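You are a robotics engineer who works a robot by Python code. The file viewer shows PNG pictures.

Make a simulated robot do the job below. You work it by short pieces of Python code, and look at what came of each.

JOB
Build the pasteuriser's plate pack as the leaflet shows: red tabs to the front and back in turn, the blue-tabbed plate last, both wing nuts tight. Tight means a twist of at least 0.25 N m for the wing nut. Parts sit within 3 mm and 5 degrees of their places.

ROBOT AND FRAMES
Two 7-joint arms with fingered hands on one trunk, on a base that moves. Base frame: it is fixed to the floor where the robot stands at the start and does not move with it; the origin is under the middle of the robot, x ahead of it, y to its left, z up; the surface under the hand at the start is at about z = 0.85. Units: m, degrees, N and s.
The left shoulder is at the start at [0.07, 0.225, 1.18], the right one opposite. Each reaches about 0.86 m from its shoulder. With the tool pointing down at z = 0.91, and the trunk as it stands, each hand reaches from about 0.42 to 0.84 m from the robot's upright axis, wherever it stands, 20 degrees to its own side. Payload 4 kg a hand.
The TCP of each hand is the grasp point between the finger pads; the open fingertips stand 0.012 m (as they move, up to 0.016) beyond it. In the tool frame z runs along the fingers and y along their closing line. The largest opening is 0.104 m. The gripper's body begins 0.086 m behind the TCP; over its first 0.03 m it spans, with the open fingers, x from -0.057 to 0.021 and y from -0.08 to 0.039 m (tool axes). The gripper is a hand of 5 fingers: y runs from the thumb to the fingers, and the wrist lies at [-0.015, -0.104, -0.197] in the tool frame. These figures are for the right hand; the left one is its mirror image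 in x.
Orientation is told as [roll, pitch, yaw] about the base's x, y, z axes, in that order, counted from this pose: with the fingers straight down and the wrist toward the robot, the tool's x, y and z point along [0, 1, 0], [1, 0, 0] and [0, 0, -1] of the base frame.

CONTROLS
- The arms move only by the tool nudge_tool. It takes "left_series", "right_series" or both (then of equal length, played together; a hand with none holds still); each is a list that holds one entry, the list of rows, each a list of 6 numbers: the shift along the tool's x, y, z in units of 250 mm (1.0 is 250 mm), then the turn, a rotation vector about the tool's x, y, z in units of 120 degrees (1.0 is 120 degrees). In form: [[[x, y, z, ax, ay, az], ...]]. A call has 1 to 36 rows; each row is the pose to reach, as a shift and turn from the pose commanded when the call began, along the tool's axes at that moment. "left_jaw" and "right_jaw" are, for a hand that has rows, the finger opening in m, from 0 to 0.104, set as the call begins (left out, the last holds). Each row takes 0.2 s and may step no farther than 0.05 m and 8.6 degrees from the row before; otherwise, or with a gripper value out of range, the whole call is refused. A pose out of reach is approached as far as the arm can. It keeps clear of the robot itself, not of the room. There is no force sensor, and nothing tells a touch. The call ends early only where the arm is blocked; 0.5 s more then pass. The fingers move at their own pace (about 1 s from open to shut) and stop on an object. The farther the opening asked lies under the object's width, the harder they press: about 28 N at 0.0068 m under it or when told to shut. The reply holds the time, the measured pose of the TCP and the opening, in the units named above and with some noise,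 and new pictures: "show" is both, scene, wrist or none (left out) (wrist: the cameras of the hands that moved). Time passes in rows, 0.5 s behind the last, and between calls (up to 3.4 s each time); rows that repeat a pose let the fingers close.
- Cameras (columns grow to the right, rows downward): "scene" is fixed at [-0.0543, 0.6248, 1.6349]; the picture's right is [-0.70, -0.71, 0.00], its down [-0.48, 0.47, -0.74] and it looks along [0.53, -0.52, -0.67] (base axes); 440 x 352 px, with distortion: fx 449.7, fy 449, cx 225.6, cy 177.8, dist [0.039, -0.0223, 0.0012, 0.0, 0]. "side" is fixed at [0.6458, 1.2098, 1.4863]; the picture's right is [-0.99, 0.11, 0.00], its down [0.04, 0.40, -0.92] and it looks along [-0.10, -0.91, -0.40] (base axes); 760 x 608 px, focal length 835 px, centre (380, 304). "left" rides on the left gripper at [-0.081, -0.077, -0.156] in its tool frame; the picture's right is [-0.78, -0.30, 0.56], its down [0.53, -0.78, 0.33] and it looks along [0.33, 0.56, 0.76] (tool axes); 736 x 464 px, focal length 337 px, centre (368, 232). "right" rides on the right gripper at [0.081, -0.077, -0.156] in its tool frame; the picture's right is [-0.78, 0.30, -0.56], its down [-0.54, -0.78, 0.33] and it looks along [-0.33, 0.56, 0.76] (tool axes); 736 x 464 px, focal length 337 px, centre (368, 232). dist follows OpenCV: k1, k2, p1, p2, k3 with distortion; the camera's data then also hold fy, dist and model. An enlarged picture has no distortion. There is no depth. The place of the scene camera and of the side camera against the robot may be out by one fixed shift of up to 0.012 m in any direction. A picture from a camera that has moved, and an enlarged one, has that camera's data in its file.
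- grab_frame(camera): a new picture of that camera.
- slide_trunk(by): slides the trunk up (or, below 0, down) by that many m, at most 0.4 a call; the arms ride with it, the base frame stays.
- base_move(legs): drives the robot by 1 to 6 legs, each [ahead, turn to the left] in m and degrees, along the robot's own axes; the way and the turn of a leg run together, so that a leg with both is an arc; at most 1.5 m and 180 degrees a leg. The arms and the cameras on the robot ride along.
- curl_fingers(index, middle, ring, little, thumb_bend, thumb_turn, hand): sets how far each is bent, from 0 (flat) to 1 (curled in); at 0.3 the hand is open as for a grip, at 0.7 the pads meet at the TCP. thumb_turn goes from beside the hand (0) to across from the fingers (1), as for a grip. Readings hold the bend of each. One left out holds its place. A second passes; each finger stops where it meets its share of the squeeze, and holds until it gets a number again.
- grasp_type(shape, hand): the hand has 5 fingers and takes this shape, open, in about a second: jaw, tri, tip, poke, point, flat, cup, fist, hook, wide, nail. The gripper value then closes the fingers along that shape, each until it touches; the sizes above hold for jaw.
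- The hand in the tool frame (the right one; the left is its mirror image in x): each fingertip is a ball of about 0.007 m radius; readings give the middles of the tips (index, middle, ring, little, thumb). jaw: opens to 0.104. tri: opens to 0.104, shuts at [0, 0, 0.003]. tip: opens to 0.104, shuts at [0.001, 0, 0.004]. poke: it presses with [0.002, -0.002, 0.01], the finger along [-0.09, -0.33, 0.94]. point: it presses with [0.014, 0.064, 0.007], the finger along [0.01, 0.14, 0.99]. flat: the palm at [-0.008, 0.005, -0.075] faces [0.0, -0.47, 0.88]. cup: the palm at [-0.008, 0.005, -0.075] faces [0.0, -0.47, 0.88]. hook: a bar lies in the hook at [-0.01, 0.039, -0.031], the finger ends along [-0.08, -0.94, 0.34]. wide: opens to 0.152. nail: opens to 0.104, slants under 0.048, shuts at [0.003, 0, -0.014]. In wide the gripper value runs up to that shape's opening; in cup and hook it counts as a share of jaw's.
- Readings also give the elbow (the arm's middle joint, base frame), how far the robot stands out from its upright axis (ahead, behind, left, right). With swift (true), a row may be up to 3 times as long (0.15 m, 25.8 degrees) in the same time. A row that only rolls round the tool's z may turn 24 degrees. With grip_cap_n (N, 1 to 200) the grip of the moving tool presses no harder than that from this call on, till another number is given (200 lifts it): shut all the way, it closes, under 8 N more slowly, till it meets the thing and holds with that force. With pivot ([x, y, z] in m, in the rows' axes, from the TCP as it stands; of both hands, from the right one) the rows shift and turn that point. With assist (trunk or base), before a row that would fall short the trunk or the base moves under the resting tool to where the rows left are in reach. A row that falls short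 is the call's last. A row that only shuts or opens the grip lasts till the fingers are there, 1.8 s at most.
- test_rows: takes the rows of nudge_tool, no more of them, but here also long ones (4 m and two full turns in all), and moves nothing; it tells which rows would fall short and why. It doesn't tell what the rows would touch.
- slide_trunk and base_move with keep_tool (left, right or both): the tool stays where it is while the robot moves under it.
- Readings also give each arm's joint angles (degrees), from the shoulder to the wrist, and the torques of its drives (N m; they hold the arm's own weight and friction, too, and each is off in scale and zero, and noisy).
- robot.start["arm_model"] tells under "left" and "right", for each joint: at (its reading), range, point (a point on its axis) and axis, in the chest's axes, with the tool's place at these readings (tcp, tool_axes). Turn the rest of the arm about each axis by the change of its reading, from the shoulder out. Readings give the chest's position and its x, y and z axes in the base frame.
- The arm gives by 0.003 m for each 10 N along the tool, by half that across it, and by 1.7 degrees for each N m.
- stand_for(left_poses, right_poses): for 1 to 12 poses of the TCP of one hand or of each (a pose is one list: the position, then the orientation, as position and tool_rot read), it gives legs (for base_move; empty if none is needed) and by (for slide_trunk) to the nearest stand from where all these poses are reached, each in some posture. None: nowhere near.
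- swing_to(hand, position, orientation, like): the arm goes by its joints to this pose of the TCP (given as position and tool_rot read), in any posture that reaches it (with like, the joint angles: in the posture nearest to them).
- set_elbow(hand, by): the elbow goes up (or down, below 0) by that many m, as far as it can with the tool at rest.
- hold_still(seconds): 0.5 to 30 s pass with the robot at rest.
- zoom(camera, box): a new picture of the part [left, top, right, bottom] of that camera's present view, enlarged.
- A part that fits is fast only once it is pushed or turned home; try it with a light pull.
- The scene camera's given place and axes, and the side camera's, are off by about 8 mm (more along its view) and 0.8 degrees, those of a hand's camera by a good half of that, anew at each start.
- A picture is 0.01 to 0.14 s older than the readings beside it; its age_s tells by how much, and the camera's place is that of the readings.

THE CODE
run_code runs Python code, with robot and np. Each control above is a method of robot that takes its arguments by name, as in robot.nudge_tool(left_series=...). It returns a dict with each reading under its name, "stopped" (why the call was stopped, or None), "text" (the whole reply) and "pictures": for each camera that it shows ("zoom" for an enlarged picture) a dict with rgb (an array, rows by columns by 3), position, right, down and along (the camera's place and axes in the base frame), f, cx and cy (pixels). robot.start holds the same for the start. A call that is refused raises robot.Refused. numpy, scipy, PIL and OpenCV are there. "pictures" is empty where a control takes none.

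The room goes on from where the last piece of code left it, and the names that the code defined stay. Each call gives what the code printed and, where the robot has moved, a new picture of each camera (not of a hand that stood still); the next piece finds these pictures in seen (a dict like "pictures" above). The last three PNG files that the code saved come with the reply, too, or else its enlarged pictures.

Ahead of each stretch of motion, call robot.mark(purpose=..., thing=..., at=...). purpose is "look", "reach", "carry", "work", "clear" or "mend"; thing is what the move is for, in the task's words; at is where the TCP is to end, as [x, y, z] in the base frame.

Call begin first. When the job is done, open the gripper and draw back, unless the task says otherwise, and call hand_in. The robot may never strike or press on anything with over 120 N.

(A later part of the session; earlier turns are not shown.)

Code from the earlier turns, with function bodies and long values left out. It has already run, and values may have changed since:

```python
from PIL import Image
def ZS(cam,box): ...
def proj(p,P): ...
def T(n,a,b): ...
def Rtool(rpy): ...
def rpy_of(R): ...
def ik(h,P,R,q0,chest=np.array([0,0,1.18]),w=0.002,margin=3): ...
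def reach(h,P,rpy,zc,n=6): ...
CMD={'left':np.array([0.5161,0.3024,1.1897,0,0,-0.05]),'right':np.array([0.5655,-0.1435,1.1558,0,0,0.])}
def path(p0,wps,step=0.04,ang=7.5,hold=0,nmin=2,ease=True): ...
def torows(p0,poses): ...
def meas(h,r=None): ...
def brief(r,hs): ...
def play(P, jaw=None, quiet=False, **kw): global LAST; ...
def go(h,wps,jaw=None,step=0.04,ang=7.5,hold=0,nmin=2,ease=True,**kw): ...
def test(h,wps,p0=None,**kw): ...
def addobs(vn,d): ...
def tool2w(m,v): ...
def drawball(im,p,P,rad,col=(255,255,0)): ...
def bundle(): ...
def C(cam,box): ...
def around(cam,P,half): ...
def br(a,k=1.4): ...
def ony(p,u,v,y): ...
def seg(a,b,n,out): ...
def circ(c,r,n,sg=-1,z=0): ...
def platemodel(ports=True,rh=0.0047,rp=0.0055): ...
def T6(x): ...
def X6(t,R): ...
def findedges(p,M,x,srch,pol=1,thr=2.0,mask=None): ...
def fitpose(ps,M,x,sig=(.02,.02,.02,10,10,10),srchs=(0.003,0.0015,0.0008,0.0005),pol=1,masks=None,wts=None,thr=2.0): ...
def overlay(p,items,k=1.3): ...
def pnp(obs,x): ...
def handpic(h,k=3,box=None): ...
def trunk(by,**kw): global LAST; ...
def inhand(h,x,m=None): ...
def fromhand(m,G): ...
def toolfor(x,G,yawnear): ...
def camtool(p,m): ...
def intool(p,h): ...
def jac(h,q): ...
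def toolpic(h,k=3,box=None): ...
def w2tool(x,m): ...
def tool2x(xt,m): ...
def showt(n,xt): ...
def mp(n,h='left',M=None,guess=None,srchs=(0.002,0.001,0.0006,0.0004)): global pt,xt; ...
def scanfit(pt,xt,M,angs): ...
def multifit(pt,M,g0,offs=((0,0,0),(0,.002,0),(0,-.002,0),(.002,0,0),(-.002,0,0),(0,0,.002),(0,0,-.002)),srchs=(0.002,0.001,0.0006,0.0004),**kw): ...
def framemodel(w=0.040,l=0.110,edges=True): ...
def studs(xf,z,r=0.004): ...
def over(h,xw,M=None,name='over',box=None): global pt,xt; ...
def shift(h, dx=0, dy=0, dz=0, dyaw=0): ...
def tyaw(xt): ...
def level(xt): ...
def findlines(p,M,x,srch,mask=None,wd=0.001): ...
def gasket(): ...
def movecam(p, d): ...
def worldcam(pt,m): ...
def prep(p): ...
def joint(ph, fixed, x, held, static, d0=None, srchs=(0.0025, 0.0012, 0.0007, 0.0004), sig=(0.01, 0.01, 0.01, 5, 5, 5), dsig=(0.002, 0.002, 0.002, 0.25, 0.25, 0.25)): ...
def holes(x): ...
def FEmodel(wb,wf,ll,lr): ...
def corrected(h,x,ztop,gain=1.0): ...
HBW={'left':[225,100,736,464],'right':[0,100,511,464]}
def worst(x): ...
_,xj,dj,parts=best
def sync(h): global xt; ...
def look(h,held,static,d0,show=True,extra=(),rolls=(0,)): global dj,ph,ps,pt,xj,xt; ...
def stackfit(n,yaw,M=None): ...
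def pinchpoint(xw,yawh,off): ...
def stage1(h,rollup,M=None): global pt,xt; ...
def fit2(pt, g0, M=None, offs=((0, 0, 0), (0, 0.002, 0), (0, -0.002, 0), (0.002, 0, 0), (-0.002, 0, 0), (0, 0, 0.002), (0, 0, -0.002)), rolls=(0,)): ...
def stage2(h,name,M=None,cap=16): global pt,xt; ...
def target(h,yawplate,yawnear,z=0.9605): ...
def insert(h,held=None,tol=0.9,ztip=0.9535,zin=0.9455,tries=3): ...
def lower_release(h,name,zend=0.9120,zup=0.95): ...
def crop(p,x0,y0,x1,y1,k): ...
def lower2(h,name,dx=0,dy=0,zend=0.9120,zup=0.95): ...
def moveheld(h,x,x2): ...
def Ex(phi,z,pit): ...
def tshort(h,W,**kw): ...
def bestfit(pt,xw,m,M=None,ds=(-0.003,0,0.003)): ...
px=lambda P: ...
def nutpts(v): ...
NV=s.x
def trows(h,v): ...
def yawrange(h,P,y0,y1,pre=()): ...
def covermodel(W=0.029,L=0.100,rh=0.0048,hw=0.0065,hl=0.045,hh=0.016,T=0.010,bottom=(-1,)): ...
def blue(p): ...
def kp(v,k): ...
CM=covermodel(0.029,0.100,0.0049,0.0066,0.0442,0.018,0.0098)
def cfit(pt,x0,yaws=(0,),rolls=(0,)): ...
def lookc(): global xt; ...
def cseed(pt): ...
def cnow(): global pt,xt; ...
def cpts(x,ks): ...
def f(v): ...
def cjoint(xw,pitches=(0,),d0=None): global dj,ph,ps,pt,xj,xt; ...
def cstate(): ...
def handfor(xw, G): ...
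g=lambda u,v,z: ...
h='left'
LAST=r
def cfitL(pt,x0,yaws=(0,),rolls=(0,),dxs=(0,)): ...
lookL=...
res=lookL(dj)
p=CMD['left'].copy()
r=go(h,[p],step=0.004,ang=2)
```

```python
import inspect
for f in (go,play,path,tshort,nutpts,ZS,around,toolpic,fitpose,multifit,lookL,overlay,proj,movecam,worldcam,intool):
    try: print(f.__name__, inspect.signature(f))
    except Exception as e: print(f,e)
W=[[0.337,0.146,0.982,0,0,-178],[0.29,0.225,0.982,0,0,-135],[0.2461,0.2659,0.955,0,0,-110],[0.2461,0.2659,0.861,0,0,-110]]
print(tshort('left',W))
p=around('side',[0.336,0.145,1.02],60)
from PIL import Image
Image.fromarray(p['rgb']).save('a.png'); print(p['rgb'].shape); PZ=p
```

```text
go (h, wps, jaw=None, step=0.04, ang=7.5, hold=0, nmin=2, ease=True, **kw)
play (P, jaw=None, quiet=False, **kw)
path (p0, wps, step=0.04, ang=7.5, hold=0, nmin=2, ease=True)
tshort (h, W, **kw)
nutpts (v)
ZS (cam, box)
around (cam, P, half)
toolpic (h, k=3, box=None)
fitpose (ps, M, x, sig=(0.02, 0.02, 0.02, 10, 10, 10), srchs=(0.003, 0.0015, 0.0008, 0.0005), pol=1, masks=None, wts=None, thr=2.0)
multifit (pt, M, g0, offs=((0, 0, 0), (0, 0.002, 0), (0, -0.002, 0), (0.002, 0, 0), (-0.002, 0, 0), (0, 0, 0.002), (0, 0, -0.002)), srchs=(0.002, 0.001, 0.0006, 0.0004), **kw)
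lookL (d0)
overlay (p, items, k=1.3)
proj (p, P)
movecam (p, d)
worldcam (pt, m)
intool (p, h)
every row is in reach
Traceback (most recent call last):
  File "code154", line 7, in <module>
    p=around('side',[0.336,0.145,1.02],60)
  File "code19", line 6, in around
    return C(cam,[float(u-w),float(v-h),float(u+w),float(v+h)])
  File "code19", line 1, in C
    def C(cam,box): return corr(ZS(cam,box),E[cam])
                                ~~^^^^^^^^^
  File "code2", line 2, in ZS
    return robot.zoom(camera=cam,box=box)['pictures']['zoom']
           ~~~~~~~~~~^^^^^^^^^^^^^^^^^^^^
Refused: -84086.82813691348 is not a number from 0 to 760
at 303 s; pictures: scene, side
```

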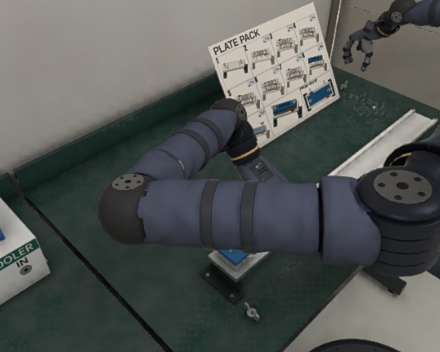

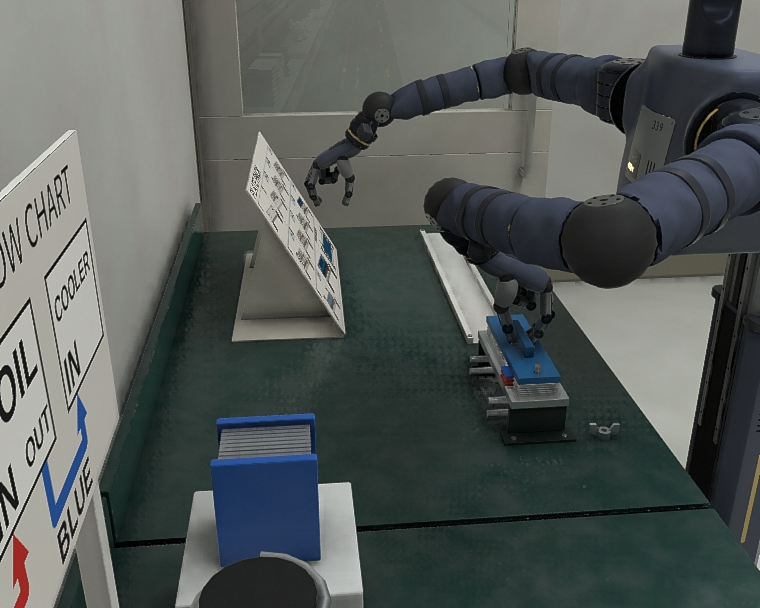

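```python
p=around('side',[0.336,0.145,1.01],0.075)
Image.fromarray(p['rgb']).save('a.png'); print(p['rgb'].shape); PZ=p
print(NV); 
try: print(nutpts(NV).shape)
except Exception as e: print(type(nutpts(NV)), e)
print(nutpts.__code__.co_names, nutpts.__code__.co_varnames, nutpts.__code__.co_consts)
print(type(CM), [ (type(c), getattr(c,'shape',None)) for c in CM] if isinstance(CM,(list,tuple)) else CM.shape)
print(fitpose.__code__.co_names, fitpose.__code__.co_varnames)
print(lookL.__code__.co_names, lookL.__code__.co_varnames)
print(HBW)
```

```text
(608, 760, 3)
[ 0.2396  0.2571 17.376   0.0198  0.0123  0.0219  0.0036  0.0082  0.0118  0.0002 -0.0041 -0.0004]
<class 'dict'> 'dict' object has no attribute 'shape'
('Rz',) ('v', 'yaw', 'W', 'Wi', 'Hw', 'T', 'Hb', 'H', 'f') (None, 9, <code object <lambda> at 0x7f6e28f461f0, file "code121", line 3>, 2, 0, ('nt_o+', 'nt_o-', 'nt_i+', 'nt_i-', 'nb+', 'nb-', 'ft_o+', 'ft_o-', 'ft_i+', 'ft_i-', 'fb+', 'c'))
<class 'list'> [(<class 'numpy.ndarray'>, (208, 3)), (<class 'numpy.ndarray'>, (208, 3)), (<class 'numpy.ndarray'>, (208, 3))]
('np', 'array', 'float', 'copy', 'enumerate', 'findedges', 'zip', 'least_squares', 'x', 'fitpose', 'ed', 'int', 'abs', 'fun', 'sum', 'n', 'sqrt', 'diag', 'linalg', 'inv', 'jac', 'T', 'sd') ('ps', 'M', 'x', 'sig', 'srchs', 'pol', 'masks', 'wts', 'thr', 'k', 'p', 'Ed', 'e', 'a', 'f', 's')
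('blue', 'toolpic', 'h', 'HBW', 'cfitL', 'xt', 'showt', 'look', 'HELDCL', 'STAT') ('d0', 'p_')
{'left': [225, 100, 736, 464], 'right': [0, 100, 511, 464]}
at 303 s; pictures: a.png
```

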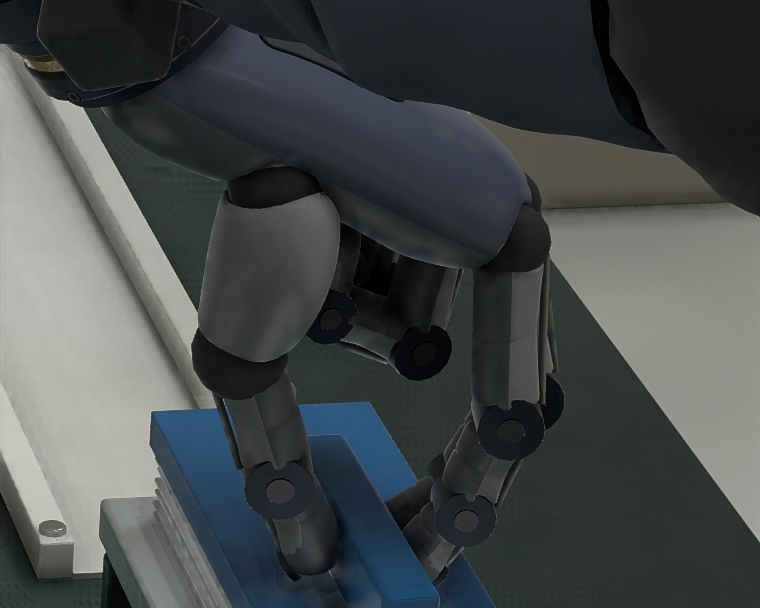

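```python
h='left'
p=CMD[h].copy(); p[2]-=0.001; p[0]-=0.0007
go(h,[p],step=0.003,nmin=1)
robot.mark(purpose='clear',thing='cover',at=[0.337,0.146,0.982])
go(h,[p],jaw=0.034,nmin=2,grip_cap_n=200)
robot.mark(purpose='reach',thing='left wing nut',at=[0.2461,0.2659,0.861])
W=[[0.337,0.146,0.984,0,0,-177],[0.285,0.225,0.984,0,0,-138],[0.2461,0.2659,0.955,0,0,-114],[0.2461,0.2659,0.897,0,0,-114]]
r=go(h,W,step=0.025,ang=7.5)
pt=toolpic(h,3,HBW[h]); Image.fromarray(pt['rgb']).save('a.png')
p=around('side',[0.30,0.2,0.91],0.085); Image.fromarray(p['rgb']).save('b.png')
```

```text
left t 303.8 at [   0.3361    0.1459    0.952     0.8      -0.9    -179.9   ] err mm [-0.5  0.2  0.5] deg [0.2 0.1 0. ] gap 0.0106 stopped None
   tips [-0.0095, 0.0124, 0.003] [0.0092, 0.0116, 0.0038] [0.0002, -0.0117, 0.0032] q [82.8, 39.7, -96.2, 111.5, 117.1, -93.5, -108.9] chest z 1.2279
   tau [13.63, -0.77, 5.58, 1.05, 0.73, -0.22, 0.07]
left t 305.5 at [   0.3367    0.1454    0.95      0.7      -1.     -179.8   ] err mm [ 0.1 -0.3 -1.5] deg [0.1 0.  0.1] gap 0.0369 stopped None
   tips [-0.0089, 0.0238, 0.0041] [0.008, 0.0245, 0.0037] [0.0, -0.026, 0.0016] q [82.7, 39.6, -96.2, 111.3, 117.0, -93.5, -109.0] chest z 1.2278
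   tau [13.36, -0.79, 5.31, 0.82, 0.38, -0.21, 0.04]
left t 308.9 at [   0.2471    0.2658    0.8948    0.       -0.1    -114.    ] err mm [ 1.  -0.1 -2.2] deg [ 0.  -0.1  0. ] gap 0.0345 stopped None
   tips [-0.0089, 0.0238, 0.0041] [0.0093, 0.0233, 0.004] [-0.0004, -0.025, 0.0034] q [71.6, 88.1, -102.5, 131.4, 108.4, -58.2, -85.3] chest z 1.2283
   tau [4.48, 2.02, 4.19, 1.99, 0.31, 0.07, -0.03]
at 309 s; pictures: scene, left, side, a.png, b.png
```

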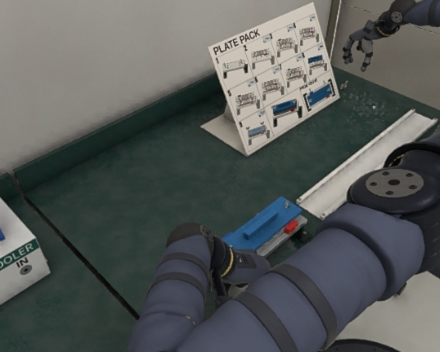

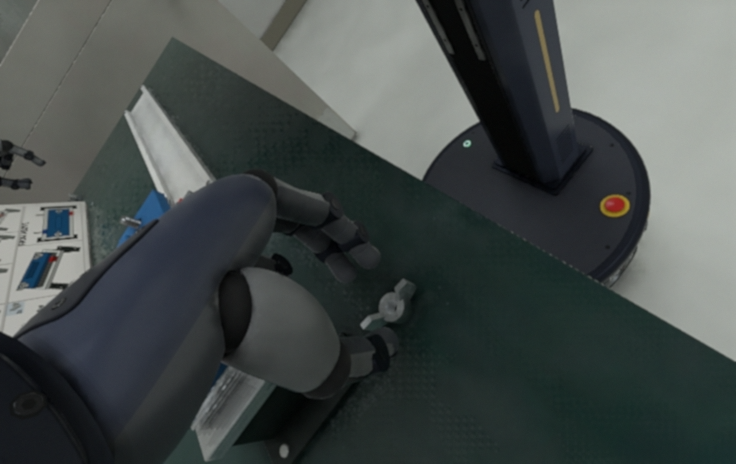

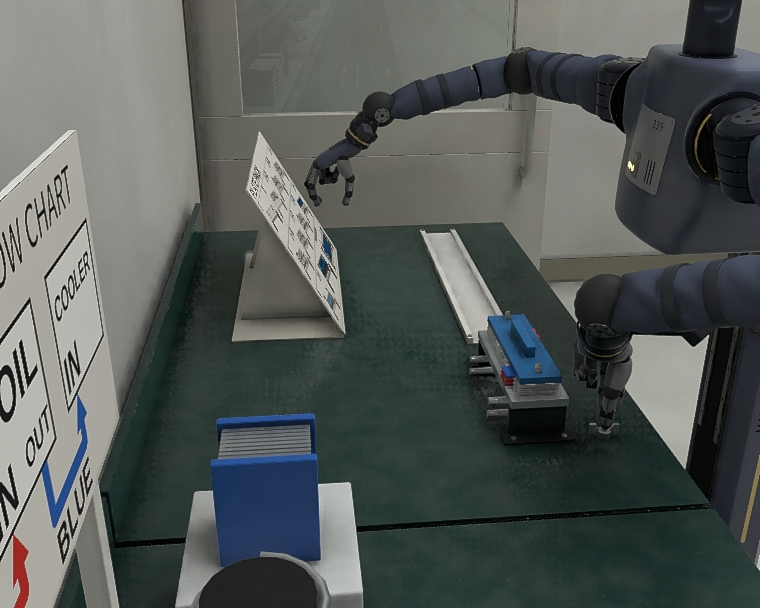

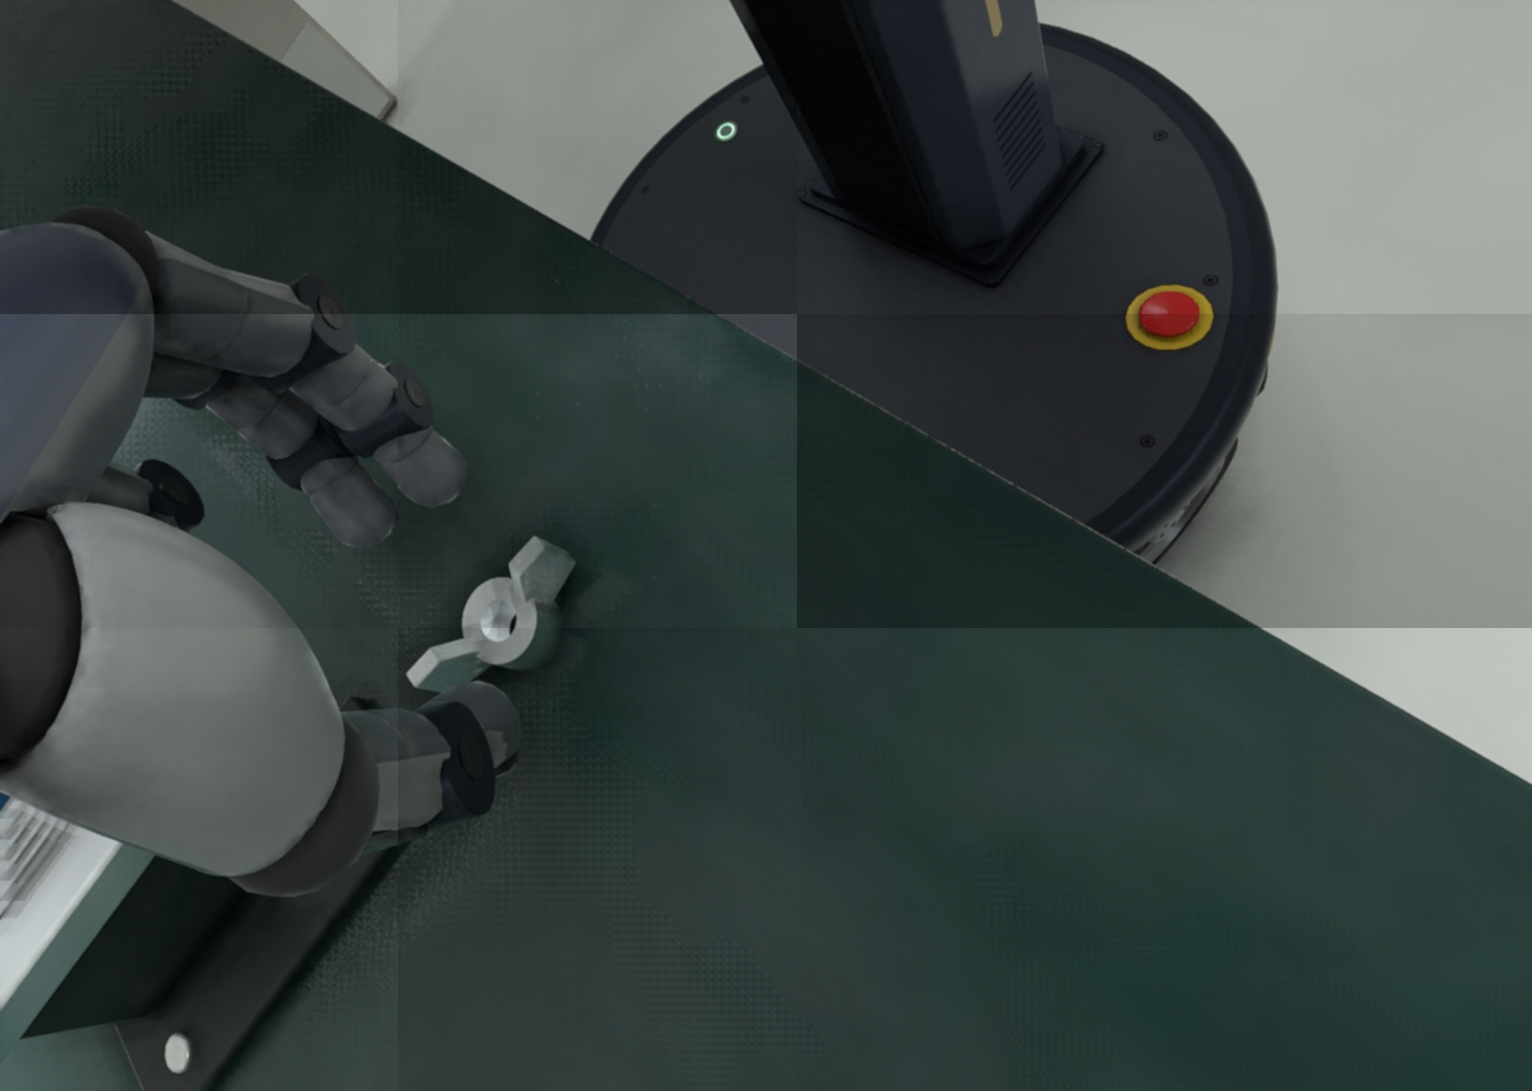

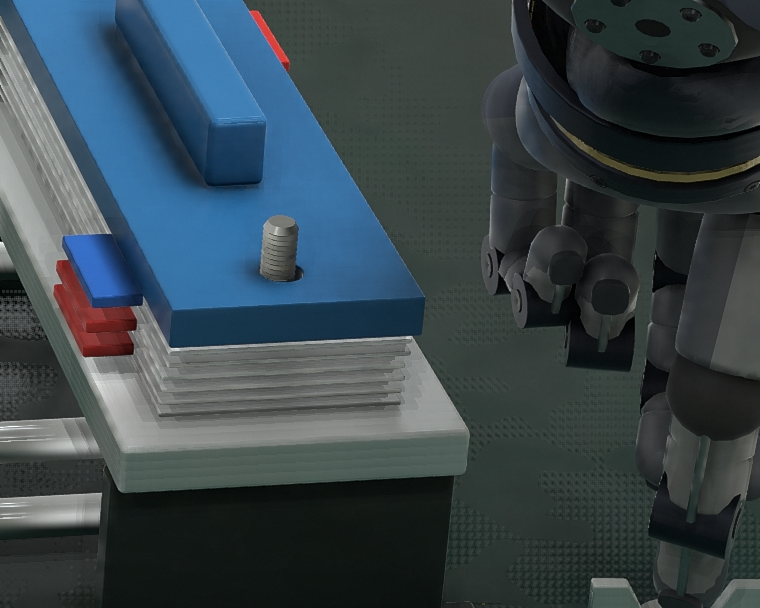

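```python
m=meas(h); print(m)
def ntop(h,half=70,k=6,P=(0,0,0.02)):
    # enlarged hand picture round a tool-frame point
    p0=intool(robot.grab_frame(camera=h)['pictures'][h],h)
    u,v=np.ravel(proj(p0,np.array([P])))[:2]
    return toolpic(h,k,[int(u-half),int(v-half),int(u+half),int(v+half)])
pt=ntop(h,60,6,(0,0,0.02))
print(pt['rgb'].shape, pt['position'], pt['f'])
pw=worldcam(pt,m)
tips=np.array(LAST['left_fingertips'])
def ball(p,c,r=0.007,n=40):
    d=np.array(c)-np.array(p['position']); d/=np.linalg.norm(d)
    a=np.cross(d,[0.3,0.5,0.8]); a/=np.linalg.norm(a); b=np.cross(d,a)
    t=np.linspace(0,2*np.pi,n,endpoint=False)
    return np.array(c)+r*(np.outer(np.cos(t),a)+np.outer(np.sin(t),b))
import cv2
def draw(p,sets,fn,k=1.0,rad=1):
    im=np.ascontiguousarray(p['rgb']).copy()
    if k!=1: im=cv2.resize(im,None,fx=k,fy=k,interpolation=cv2.INTER_CUBIC)
    for P,c in sets:
        uv=np.array(proj(p,np.asarray(P,float)))
        if uv.shape[0]==2 and uv.shape[-1]!=2: uv=uv.T
        for u,v in uv: cv2.circle(im,(int(round((u+0.5)*k-0.5)),int(round((v+0.5)*k-0.5))),rad,c,-1)
    Image.fromarray(im).save(fn)
def nutwire(c,yaw,R=None):
    t=np.linspace(0,2*np.pi,36,endpoint=False)
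    pts=[np.c_[0.009*np.cos(t),0.009*np.sin(t),0*t+0.0118],np.c_[0.009*np.cos(t),0.009*np.sin(t),0*t],np.c_[0.004*np.cos(t[::2]),0.004*np.sin(t[::2]),0*t[::2]+0.0118]]
    for sx in (1,-1):
        for sy in (1,-1):
            Q=np.array([[0.0075,0,0.0118],[0.0123,0,0.0219],[0.0198,0,0.0219],[0.0198,0,0.0082]])*[sx,1,1]+[0,sy*0.0018,0]
            for a,b in zip(Q[:-1],Q[1:]): pts.append(np.linspace(a,b,6))
    P=np.vstack(pts); a=np.radians(yaw)
    Rr=np.array([[np.cos(a),-np.sin(a),0],[np.sin(a),np.cos(a),0],[0,0,1]]) if R is None else R
    return P@Rr.T+np.array(c)
Rm=Rtool(m[3:]); tw=tips@Rm.T+m[:3]
draw(pw,[(nutwire([0.2461,0.2659,0.8495],-7),(255,255,0))]+[(ball(pw,tw[i]),(255,0,0)) for i in (0,1,4)],'a.png',k=1.5)
ps=around('side',[0.246,0.266,0.875],0.035)
draw(ps,[(nutwire([0.2461,0.2659,0.8495],-7),(255,255,0))]+[(ball(ps,tw[i]),(255,0,0)) for i in (0,1,4)],'b.png',k=1.3)
```

```text
[   0.2471    0.2658    0.8948    0.       -0.1    -114.    ]
(720, 736, 3) [-0.0816 -0.075  -0.1526] 2019.0
at 309 s; pictures: a.png, b.png
```

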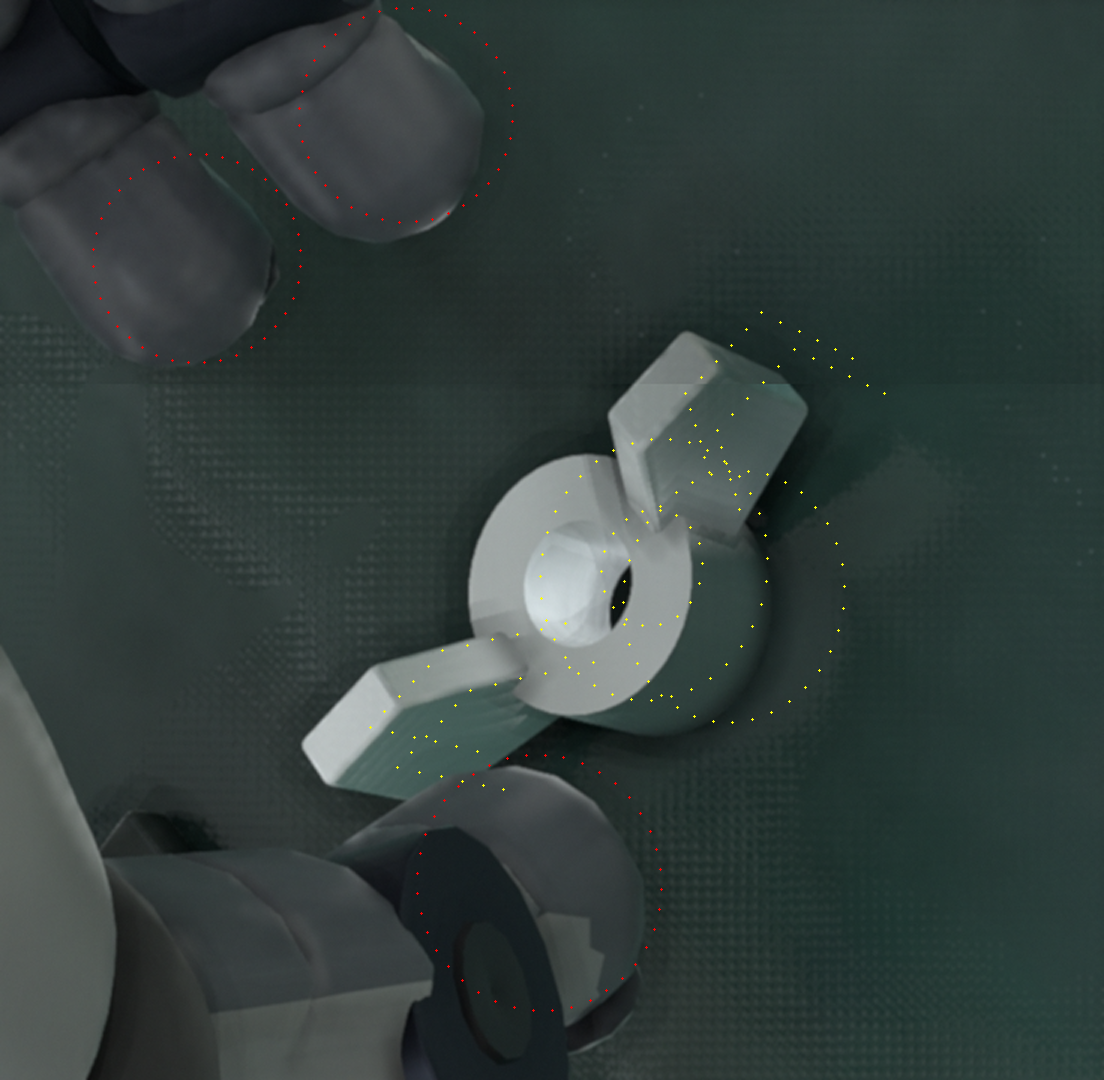

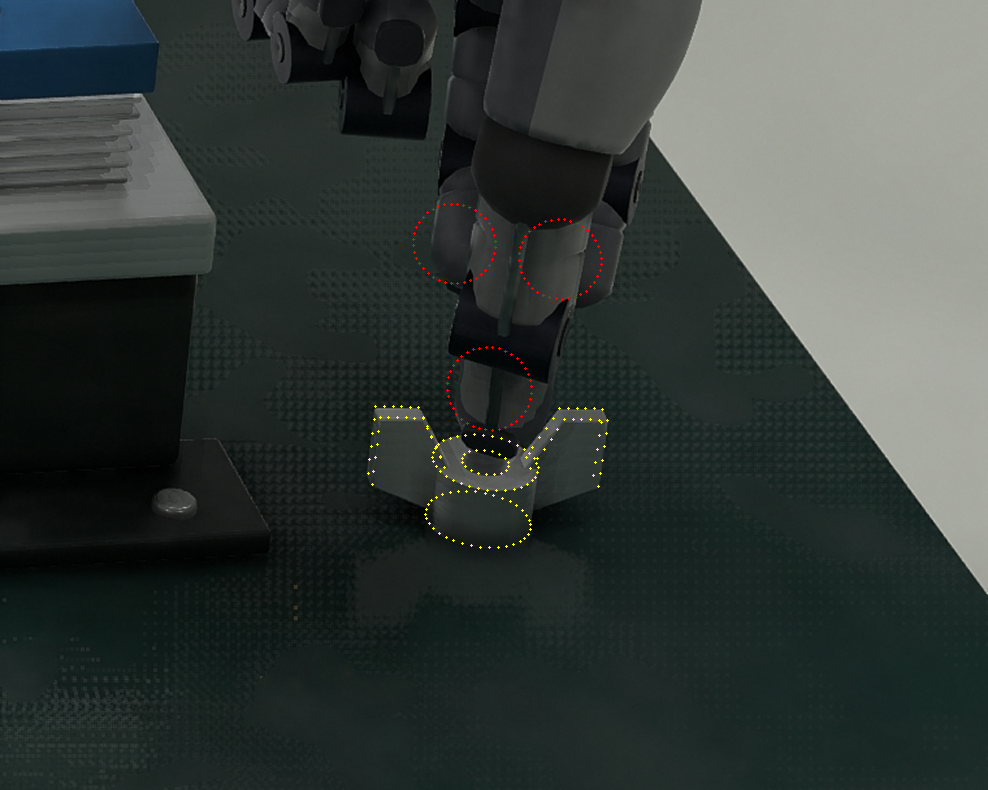

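```python
from scipy.optimize import least_squares
from scipy.spatial.transform import Rotation as Rot
def P2(p,P):
    uv=np.array(proj(p,np.atleast_2d(np.asarray(P,float))))
    return uv.T if (uv.shape[0]==2 and uv.shape[-1]!=2) else uv
NP={'o++':[.0198,.0018,.0219],'o+-':[.0198,-.0018,.0219],'i++':[.0123,.0018,.0219],'i+-':[.0123,-.0018,.0219],
    'o-+':[-.0198,.0018,.0219],'o--':[-.0198,-.0018,.0219],'i-+':[-.0123,.0018,.0219],'i--':[-.0123,-.0018,.0219],
    'b++':[.0198,.0018,.0082],'b+-':[.0198,-.0018,.0082],'b-+':[-.0198,.0018,.0082],'b--':[-.0198,-.0018,.0082],'c':[0,0,.0118],'c0':[0,0,0]}
def NR(x): return Rot.from_euler('xyz',x[3:6],degrees=True).as_matrix()
def nutfit(obs,x0,sig):
    def f(x):
        R=NR(x); out=[]
        for p,k,picks,w in obs:
            for n,(u,v) in picks.items():
                uv=P2(p,R@np.array(NP[n])+x[:3])[0]
                out+=list((uv-((np.array([u,v])+0.5)/k-0.5))*w)
        return np.r_[out,(x-x0)/np.array(sig)]
    s=least_squares(f,np.array(x0,float),x_scale=[1e-3]*3+[1]*3)
    return s.x,s.fun[:-6]
pk={'o--':(688,331),'o-+':(720,368),'i--':(608,412),'i-+':(638,450),'b-+':(808,409),'o+-':(301,745),'o++':(330,784),'i+-':(375,667),'i++':(400,705),'c':(580,583)}
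for sz in (1e-5,0.01):
    x,res=nutfit([(pw,1.5,pk,0.7)],np.array([0.246,0.262,0.8495,0,0,-7]),[0.02,0.02,sz,0.01,0.01,30])
    print(np.round(x,4),np.round(res,1)); print(' tool',np.round((x[:3]-m[:3])@Rm*1000,1))
# fingertip balls in the hand camera
for i,(u,v) in {0:(378,136),1:(170,259),4:(523,886)}.items():
    ray=np.array(pt['along'])+np.array(pt['right'])*((u+.5)/1.5-.5-pt['cx'])/pt['f']+np.array(pt['down'])*((v+.5)/1.5-.5-pt['cy'])/pt['f']
    t=(tips[i][2]-pt['position'][2])/ray[2]; print(i,np.round((pt['position']+t*ray-tips[i])*1000,1))
```

```text
[ 0.2505  0.2623  0.8495 -0.0002 -0.0001 -6.5535] [-1.5  0.4 -1.8  0.   1.3 -0.2  1.4 -0.6  0.4  0.7  0.9 -0.8 -0.4 -0.4 -0.7  0.1  0.3  0.6  0.3  0.3]
 tool [ 4.5  1.7 45.3]
[ 0.2504  0.2625  0.8498 -0.0002 -0.     -6.5703] [-1.4  0.2 -1.7 -0.1  1.3 -0.3  1.5 -0.7  0.6  0.6  0.7 -0.6 -0.6 -0.3 -0.8  0.2  0.1  0.8  0.4  0.3]
 tool [ 4.4  1.6 45. ]
0 [ 2.4 -0.2 -0. ]
1 [2.  1.1 0. ]
4 [ 1.1  0.2 -0. ]
at 309 s; pictures: none, as the robot has not moved
```

```python
r=go(h,[[0.2487,0.2648,0.880,0,0,-114],[0.2487,0.2648,0.864,0,0,-114]],step=0.008)
m=meas(h)
if abs(m[0]-0.2495)<0.0016 and abs(m[1]-0.2647)<0.0016 and m[2]<0.8635:
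    r=go(h,[CMD[h]],jaw=0.0,nmin=2,hold=2,grip_cap_n=12)
m=meas(h); Rm=Rtool(m[3:]); tips=np.array(LAST['left_fingertips']); tw=tips@Rm.T+m[:3]
pt=ntop(h,60,6,(0,0,0.0)); pw=worldcam(pt,m)
draw(pw,[(nutwire([0.2505,0.2623,0.8495],-6.6),(255,255,0))]+[(ball(pw,tw[i]),(255,0,0)) for i in (0,1,4)],'a.png',k=1.5)
ps=around('side',[0.256,0.266,0.88],0.04)
draw(ps,[(nutwire([0.2461,0.2659,0.8495],-7),(255,255,0))],'b.png',k=1.3)
```

```text
left t 310.6 at [   0.2482    0.2656    0.862     0.       -0.1    -114.    ] err mm [-0.5  0.8 -2. ] deg [ 0.  -0.1  0. ] gap 0.0345 stopped None
   tips [-0.0089, 0.0238, 0.0041] [0.0093, 0.0233, 0.004] [-0.0004, -0.025, 0.0034] q [67.9, 84.8, -104.5, 127.9, 106.2, -53.7, -87.2] chest z 1.2283
   tau [4.7, 2.11, 3.8, 2.14, 0.37, 0.01, 0.01]
left t 312.7 at [   0.2482    0.2655    0.8622    0.       -0.1    -114.    ] err mm [-0.5  0.7 -1.8] deg [ 0.  -0.1  0. ] gap 0.0106 stopped None
   tips [-0.0096, 0.0129, 0.0039] [0.0084, 0.0123, 0.0043] [-0.0001, -0.0108, 0.0031] q [67.9, 84.8, -104.5, 127.9, 106.3, -53.8, -87.2] chest z 1.2283
   tau [5.05, 2.42, 3.76, 2.38, 0.31, -0.03, 0.0]
at 313 s; pictures: scene, left, side, a.png, b.png
```

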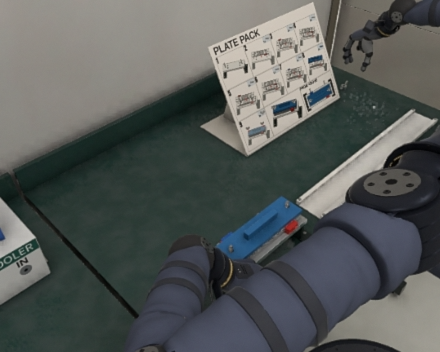

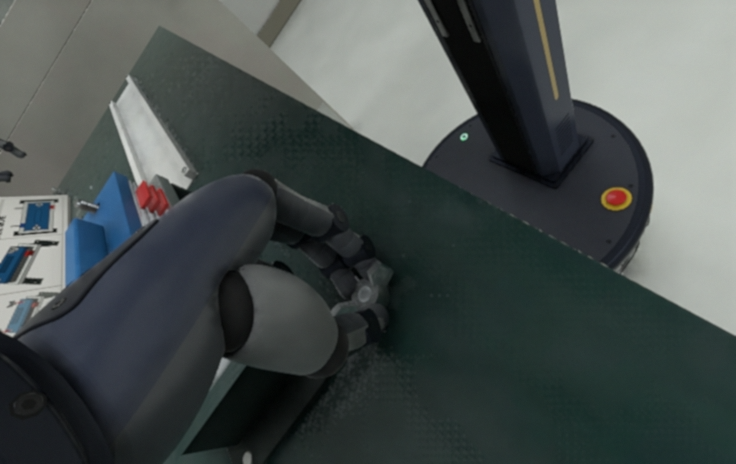

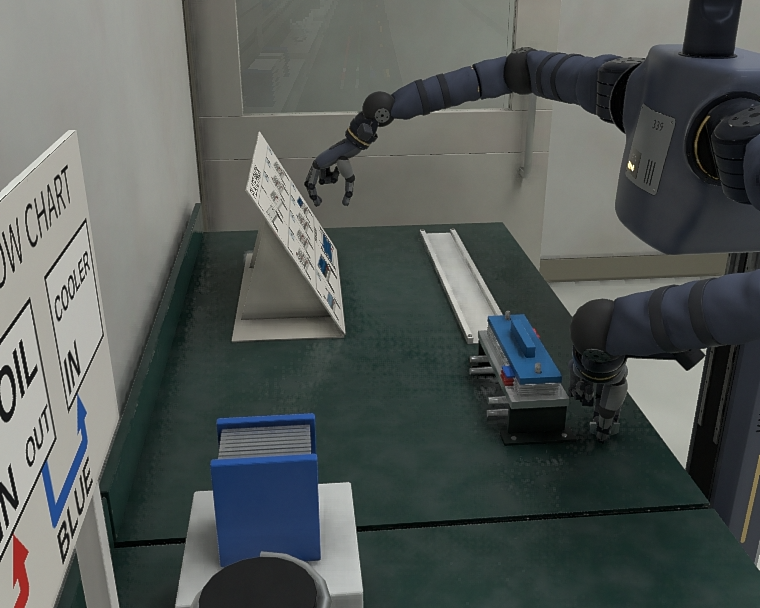

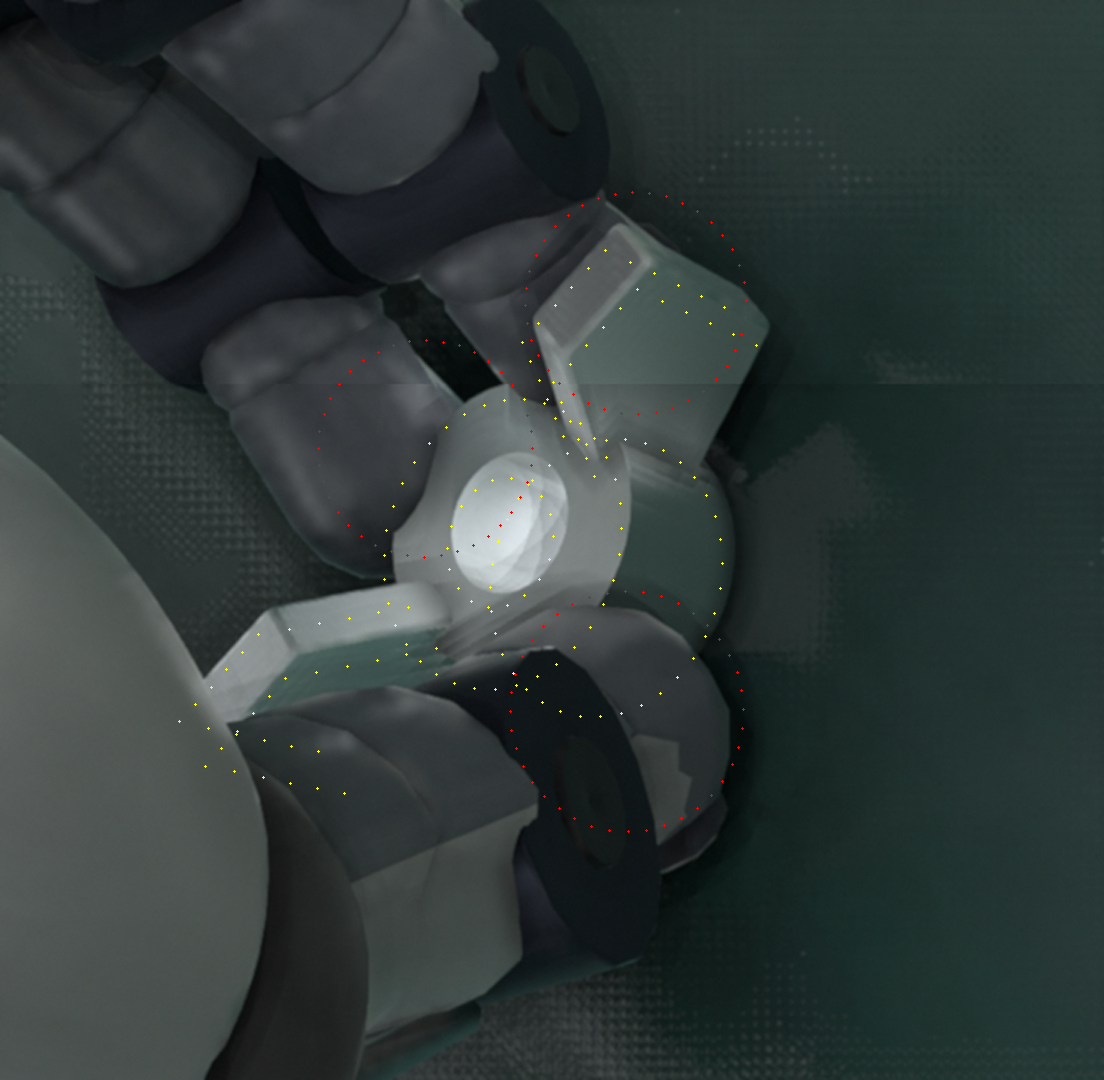

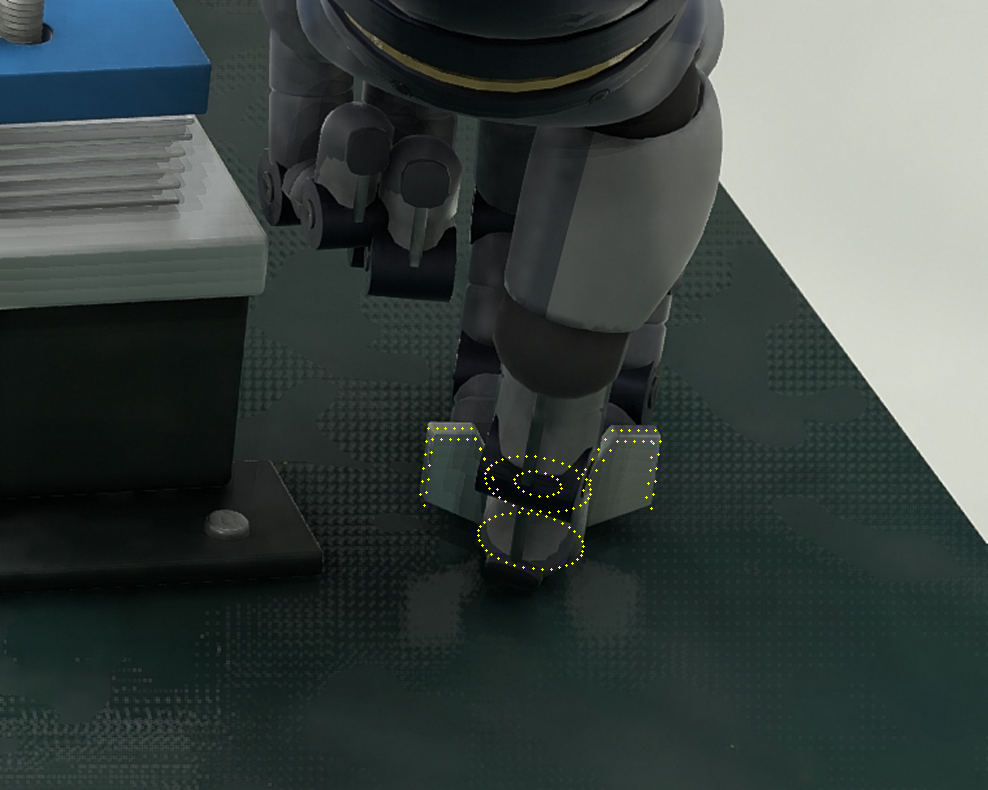

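```python
pkL={'o--':(617,222),'o-+':(655,258),'i--':(534,318),'i-+':(566,356),'b-+':(769,325),'i+-':(272,608),'i++':(300,650),'c':(510,521)}
xl,res=nutfit([(pt,1.5,pkL,0.7)],np.array([0.002,0.001,0.0127,180,0,-17]),[0.02,0.02,0.003,5,5,30]); print(np.round(xl,4),np.round(res,1))
h='right'
r=robot.grab_frame(camera='right'); 
m=meas('right'); Rm=Rtool(m[3:]); print(m)
Pn=(np.array([0.600,-0.561,0.86])-m[:3])@Rm; print(Pn)
pt=ntop('right',60,6,tuple(Pn)); pw=worldcam(pt,m)
draw(pw,[(nutwire([0.600,-0.561,0.8495],93.6),(255,255,0))],'a.png',k=1.5)
Image.fromarray(r['pictures']['right']['rgb']).save('b.png')
```

```text
[  0.0028   0.0029   0.0136 181.3124   1.3813 -18.3648] [ 0.9  0.6 -1.8  1.4  1.1 -1.4  0.6 -1.  -0.6 -0.3 -0.3  0.4 -0.7  0.4  0.9 -0.1]
[  0.5779  -0.5654   0.9453  -0.2      0.     -11.9   ]
[0.0092 0.0207 0.0853]
at 313 s; pictures: a.png, b.png
```

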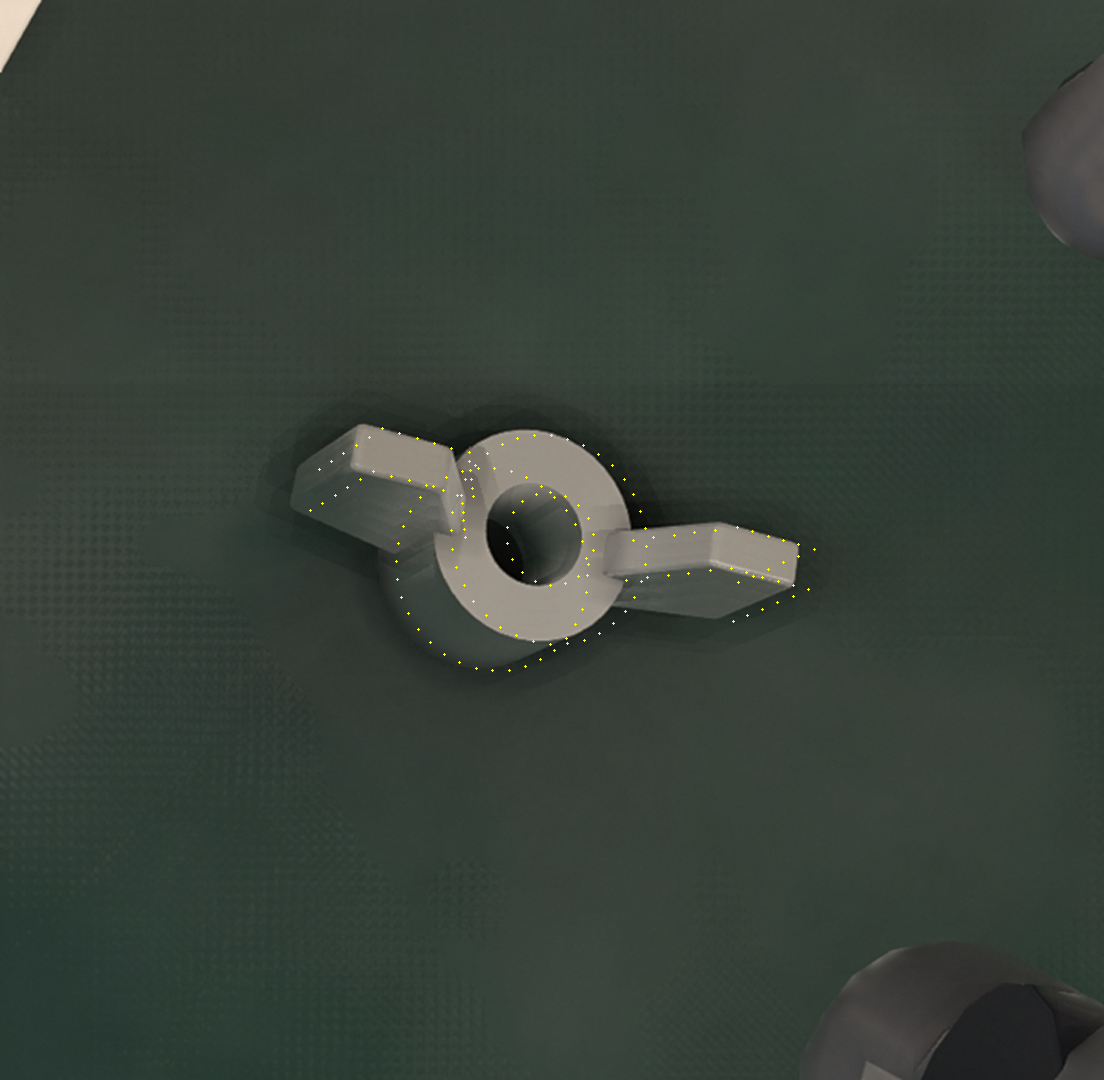

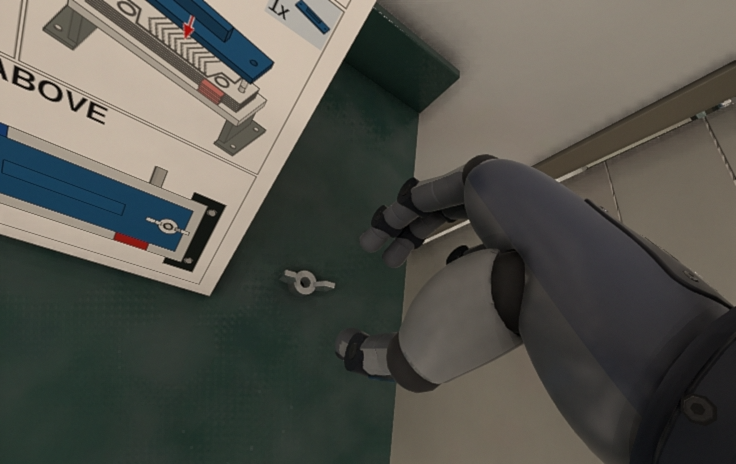

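```python
pk={'o+-':(360,424),'o++':(352,470),'i+-':(450,447),'i++':(440,490),'b++':(291,506),'o--':(798,545),'o-+':(792,585),'i--':(718,522),'i-+':(711,566),'b-+':(717,618),'c':(534,535)}
for sz in (1e-5,0.01):
    x,res=nutfit([(pw,1.5,pk,0.7)],np.array([0.6,-0.561,0.8515,0,0,93]),[0.02,0.02,sz,0.01,0.01,30])
    print(np.round(x,4),np.round(res,1)); print(' tool',np.round((x[:3]-m[:3])@Rm*1000,1))
tips=np.array(LAST['right_fingertips']); print(tips)
pt2=ntop('right',80,4,(0,0,0.003))
draw(pt2,[(ball(pt2,tips[i]),(255,0,0)) for i in (0,1,4)],'a.png',k=1.5)
print(pt2['position'])
print(tshort('right',[[0.598,-0.560,0.90,0,0,-11],[0.598,-0.560,0.862,0,0,-11]]))
```

```text
[ 0.5991 -0.5586  0.8515 -0.0001 -0.0002 93.7504] [-0.1 -0.2 -0.4 -1.4 -0.9  0.5  0.1  0.4 -1.3  0.5  0.2 -0.1  0.6  0.3  1.1  0.5  1.7 -0.7  0.2  0.1 -0.9 -0. ]
 tool [11.4 19.3 93.8]
[ 0.5996 -0.5592  0.85   -0.0001  0.0002 93.7116] [ 0.5  0.1  0.2 -1.3 -0.5  0.7  0.4  0.5 -0.5  0.5 -0.5 -0.1 -0.2  0.2  0.6  0.6  1.1 -0.8 -0.3 -0.1 -0.9 -0.1]
 tool [10.9 20.  95.3]
[[ 0.0097  0.03    0.0037]
 [-0.0091  0.0291  0.004 ]
 [-0.0246 -0.0076 -0.0556]
 [-0.0362 -0.0091 -0.0624]
 [ 0.0003 -0.03    0.0034]]
[ 0.0791 -0.08   -0.1502]
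every row is in reach
at 313 s; pictures: scene, side, a.png
```

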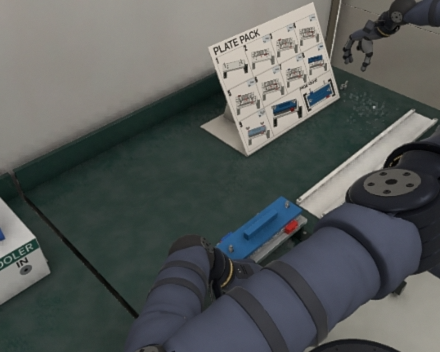

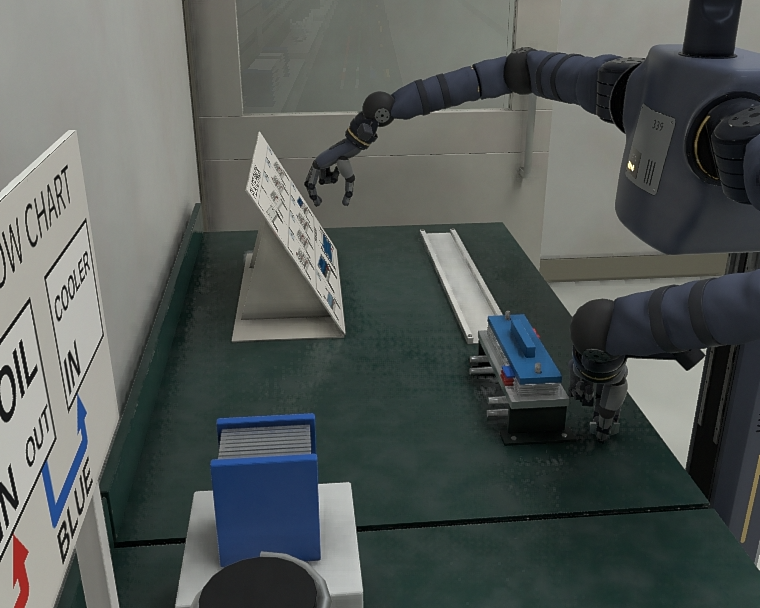

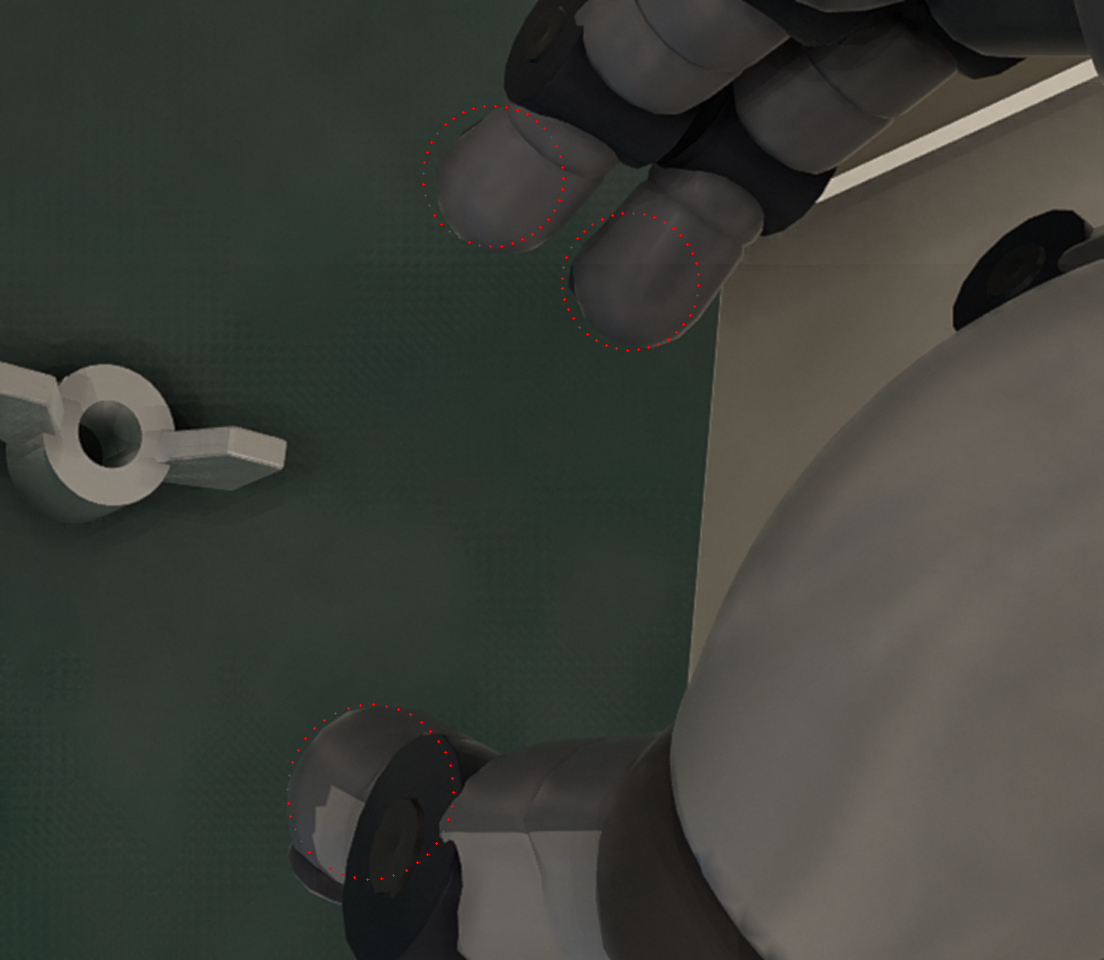

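```python
h='right'
robot.mark(purpose='reach',thing='right wing nut',at=[0.598,-0.558,0.863])
T=np.array([0.5980,-0.5581])
r=go(h,[[0.595,-0.558,0.915,0,0,-11],[0.5965,-0.558,0.884,0,0,-11]],jaw=0.034,step=0.018)
m=meas(h); e=m[:3]-CMD[h][:3]
r=go(h,[[T[0]-0.7*e[0]-0.0003,T[1]-0.7*e[1],0.8632-e[2],0,0,-11]],step=0.008)
m=meas(h); Rm=Rtool(m[3:])
pt=ntop(h,60,6,(0,0,0.0)); pw=worldcam(pt,m); tips=np.array(LAST['right_fingertips'])
draw(pt,[(nutwire([0,0,0],0,R=np.eye(3))@NR([0,0,0,180,0,-15]).T+[-0.0008,0.0015,0.0127],(255,255,0))]+[(ball(pt,tips[i]),(255,0,0)) for i in (0,1,4)],'a.png',k=1.5)
```

```text
right t 314.4 at [  0.5977  -0.5577   0.8842   0.       0.1    -11.    ] err mm [1.2 0.3 0.2] deg [0.  0.1 0. ] gap 0.0343 stopped None
   tips [0.0074, 0.0238, 0.0038] [-0.0087, 0.0241, 0.0039] [0.0, -0.0237, 0.0009] q [78.5, 68.7, -101.8, 67.9, -96.5, 31.6, -162.5] chest z 1.2283
   tau [13.24, 2.83, 6.1, -1.02, -0.25, -0.85, 0.03]
right t 315.9 at [  0.5968  -0.56     0.8634   0.       0.1    -11.    ] err mm [-0.1 -1.7  0.4] deg [0.  0.1 0. ] gap 0.0343 stopped None
   tips [0.0074, 0.0238, 0.0038] [-0.0087, 0.0241, 0.0039] [0.0, -0.0237, 0.0009] q [75.8, 67.2, -101.9, 65.5, -95.5, 28.8, -163.2] chest z 1.2283
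   tau [13.72, 3.64, 6.07, -1.22, -0.06, -0.79, -0.02]
at 316 s; pictures: scene, right, side, a.png
```

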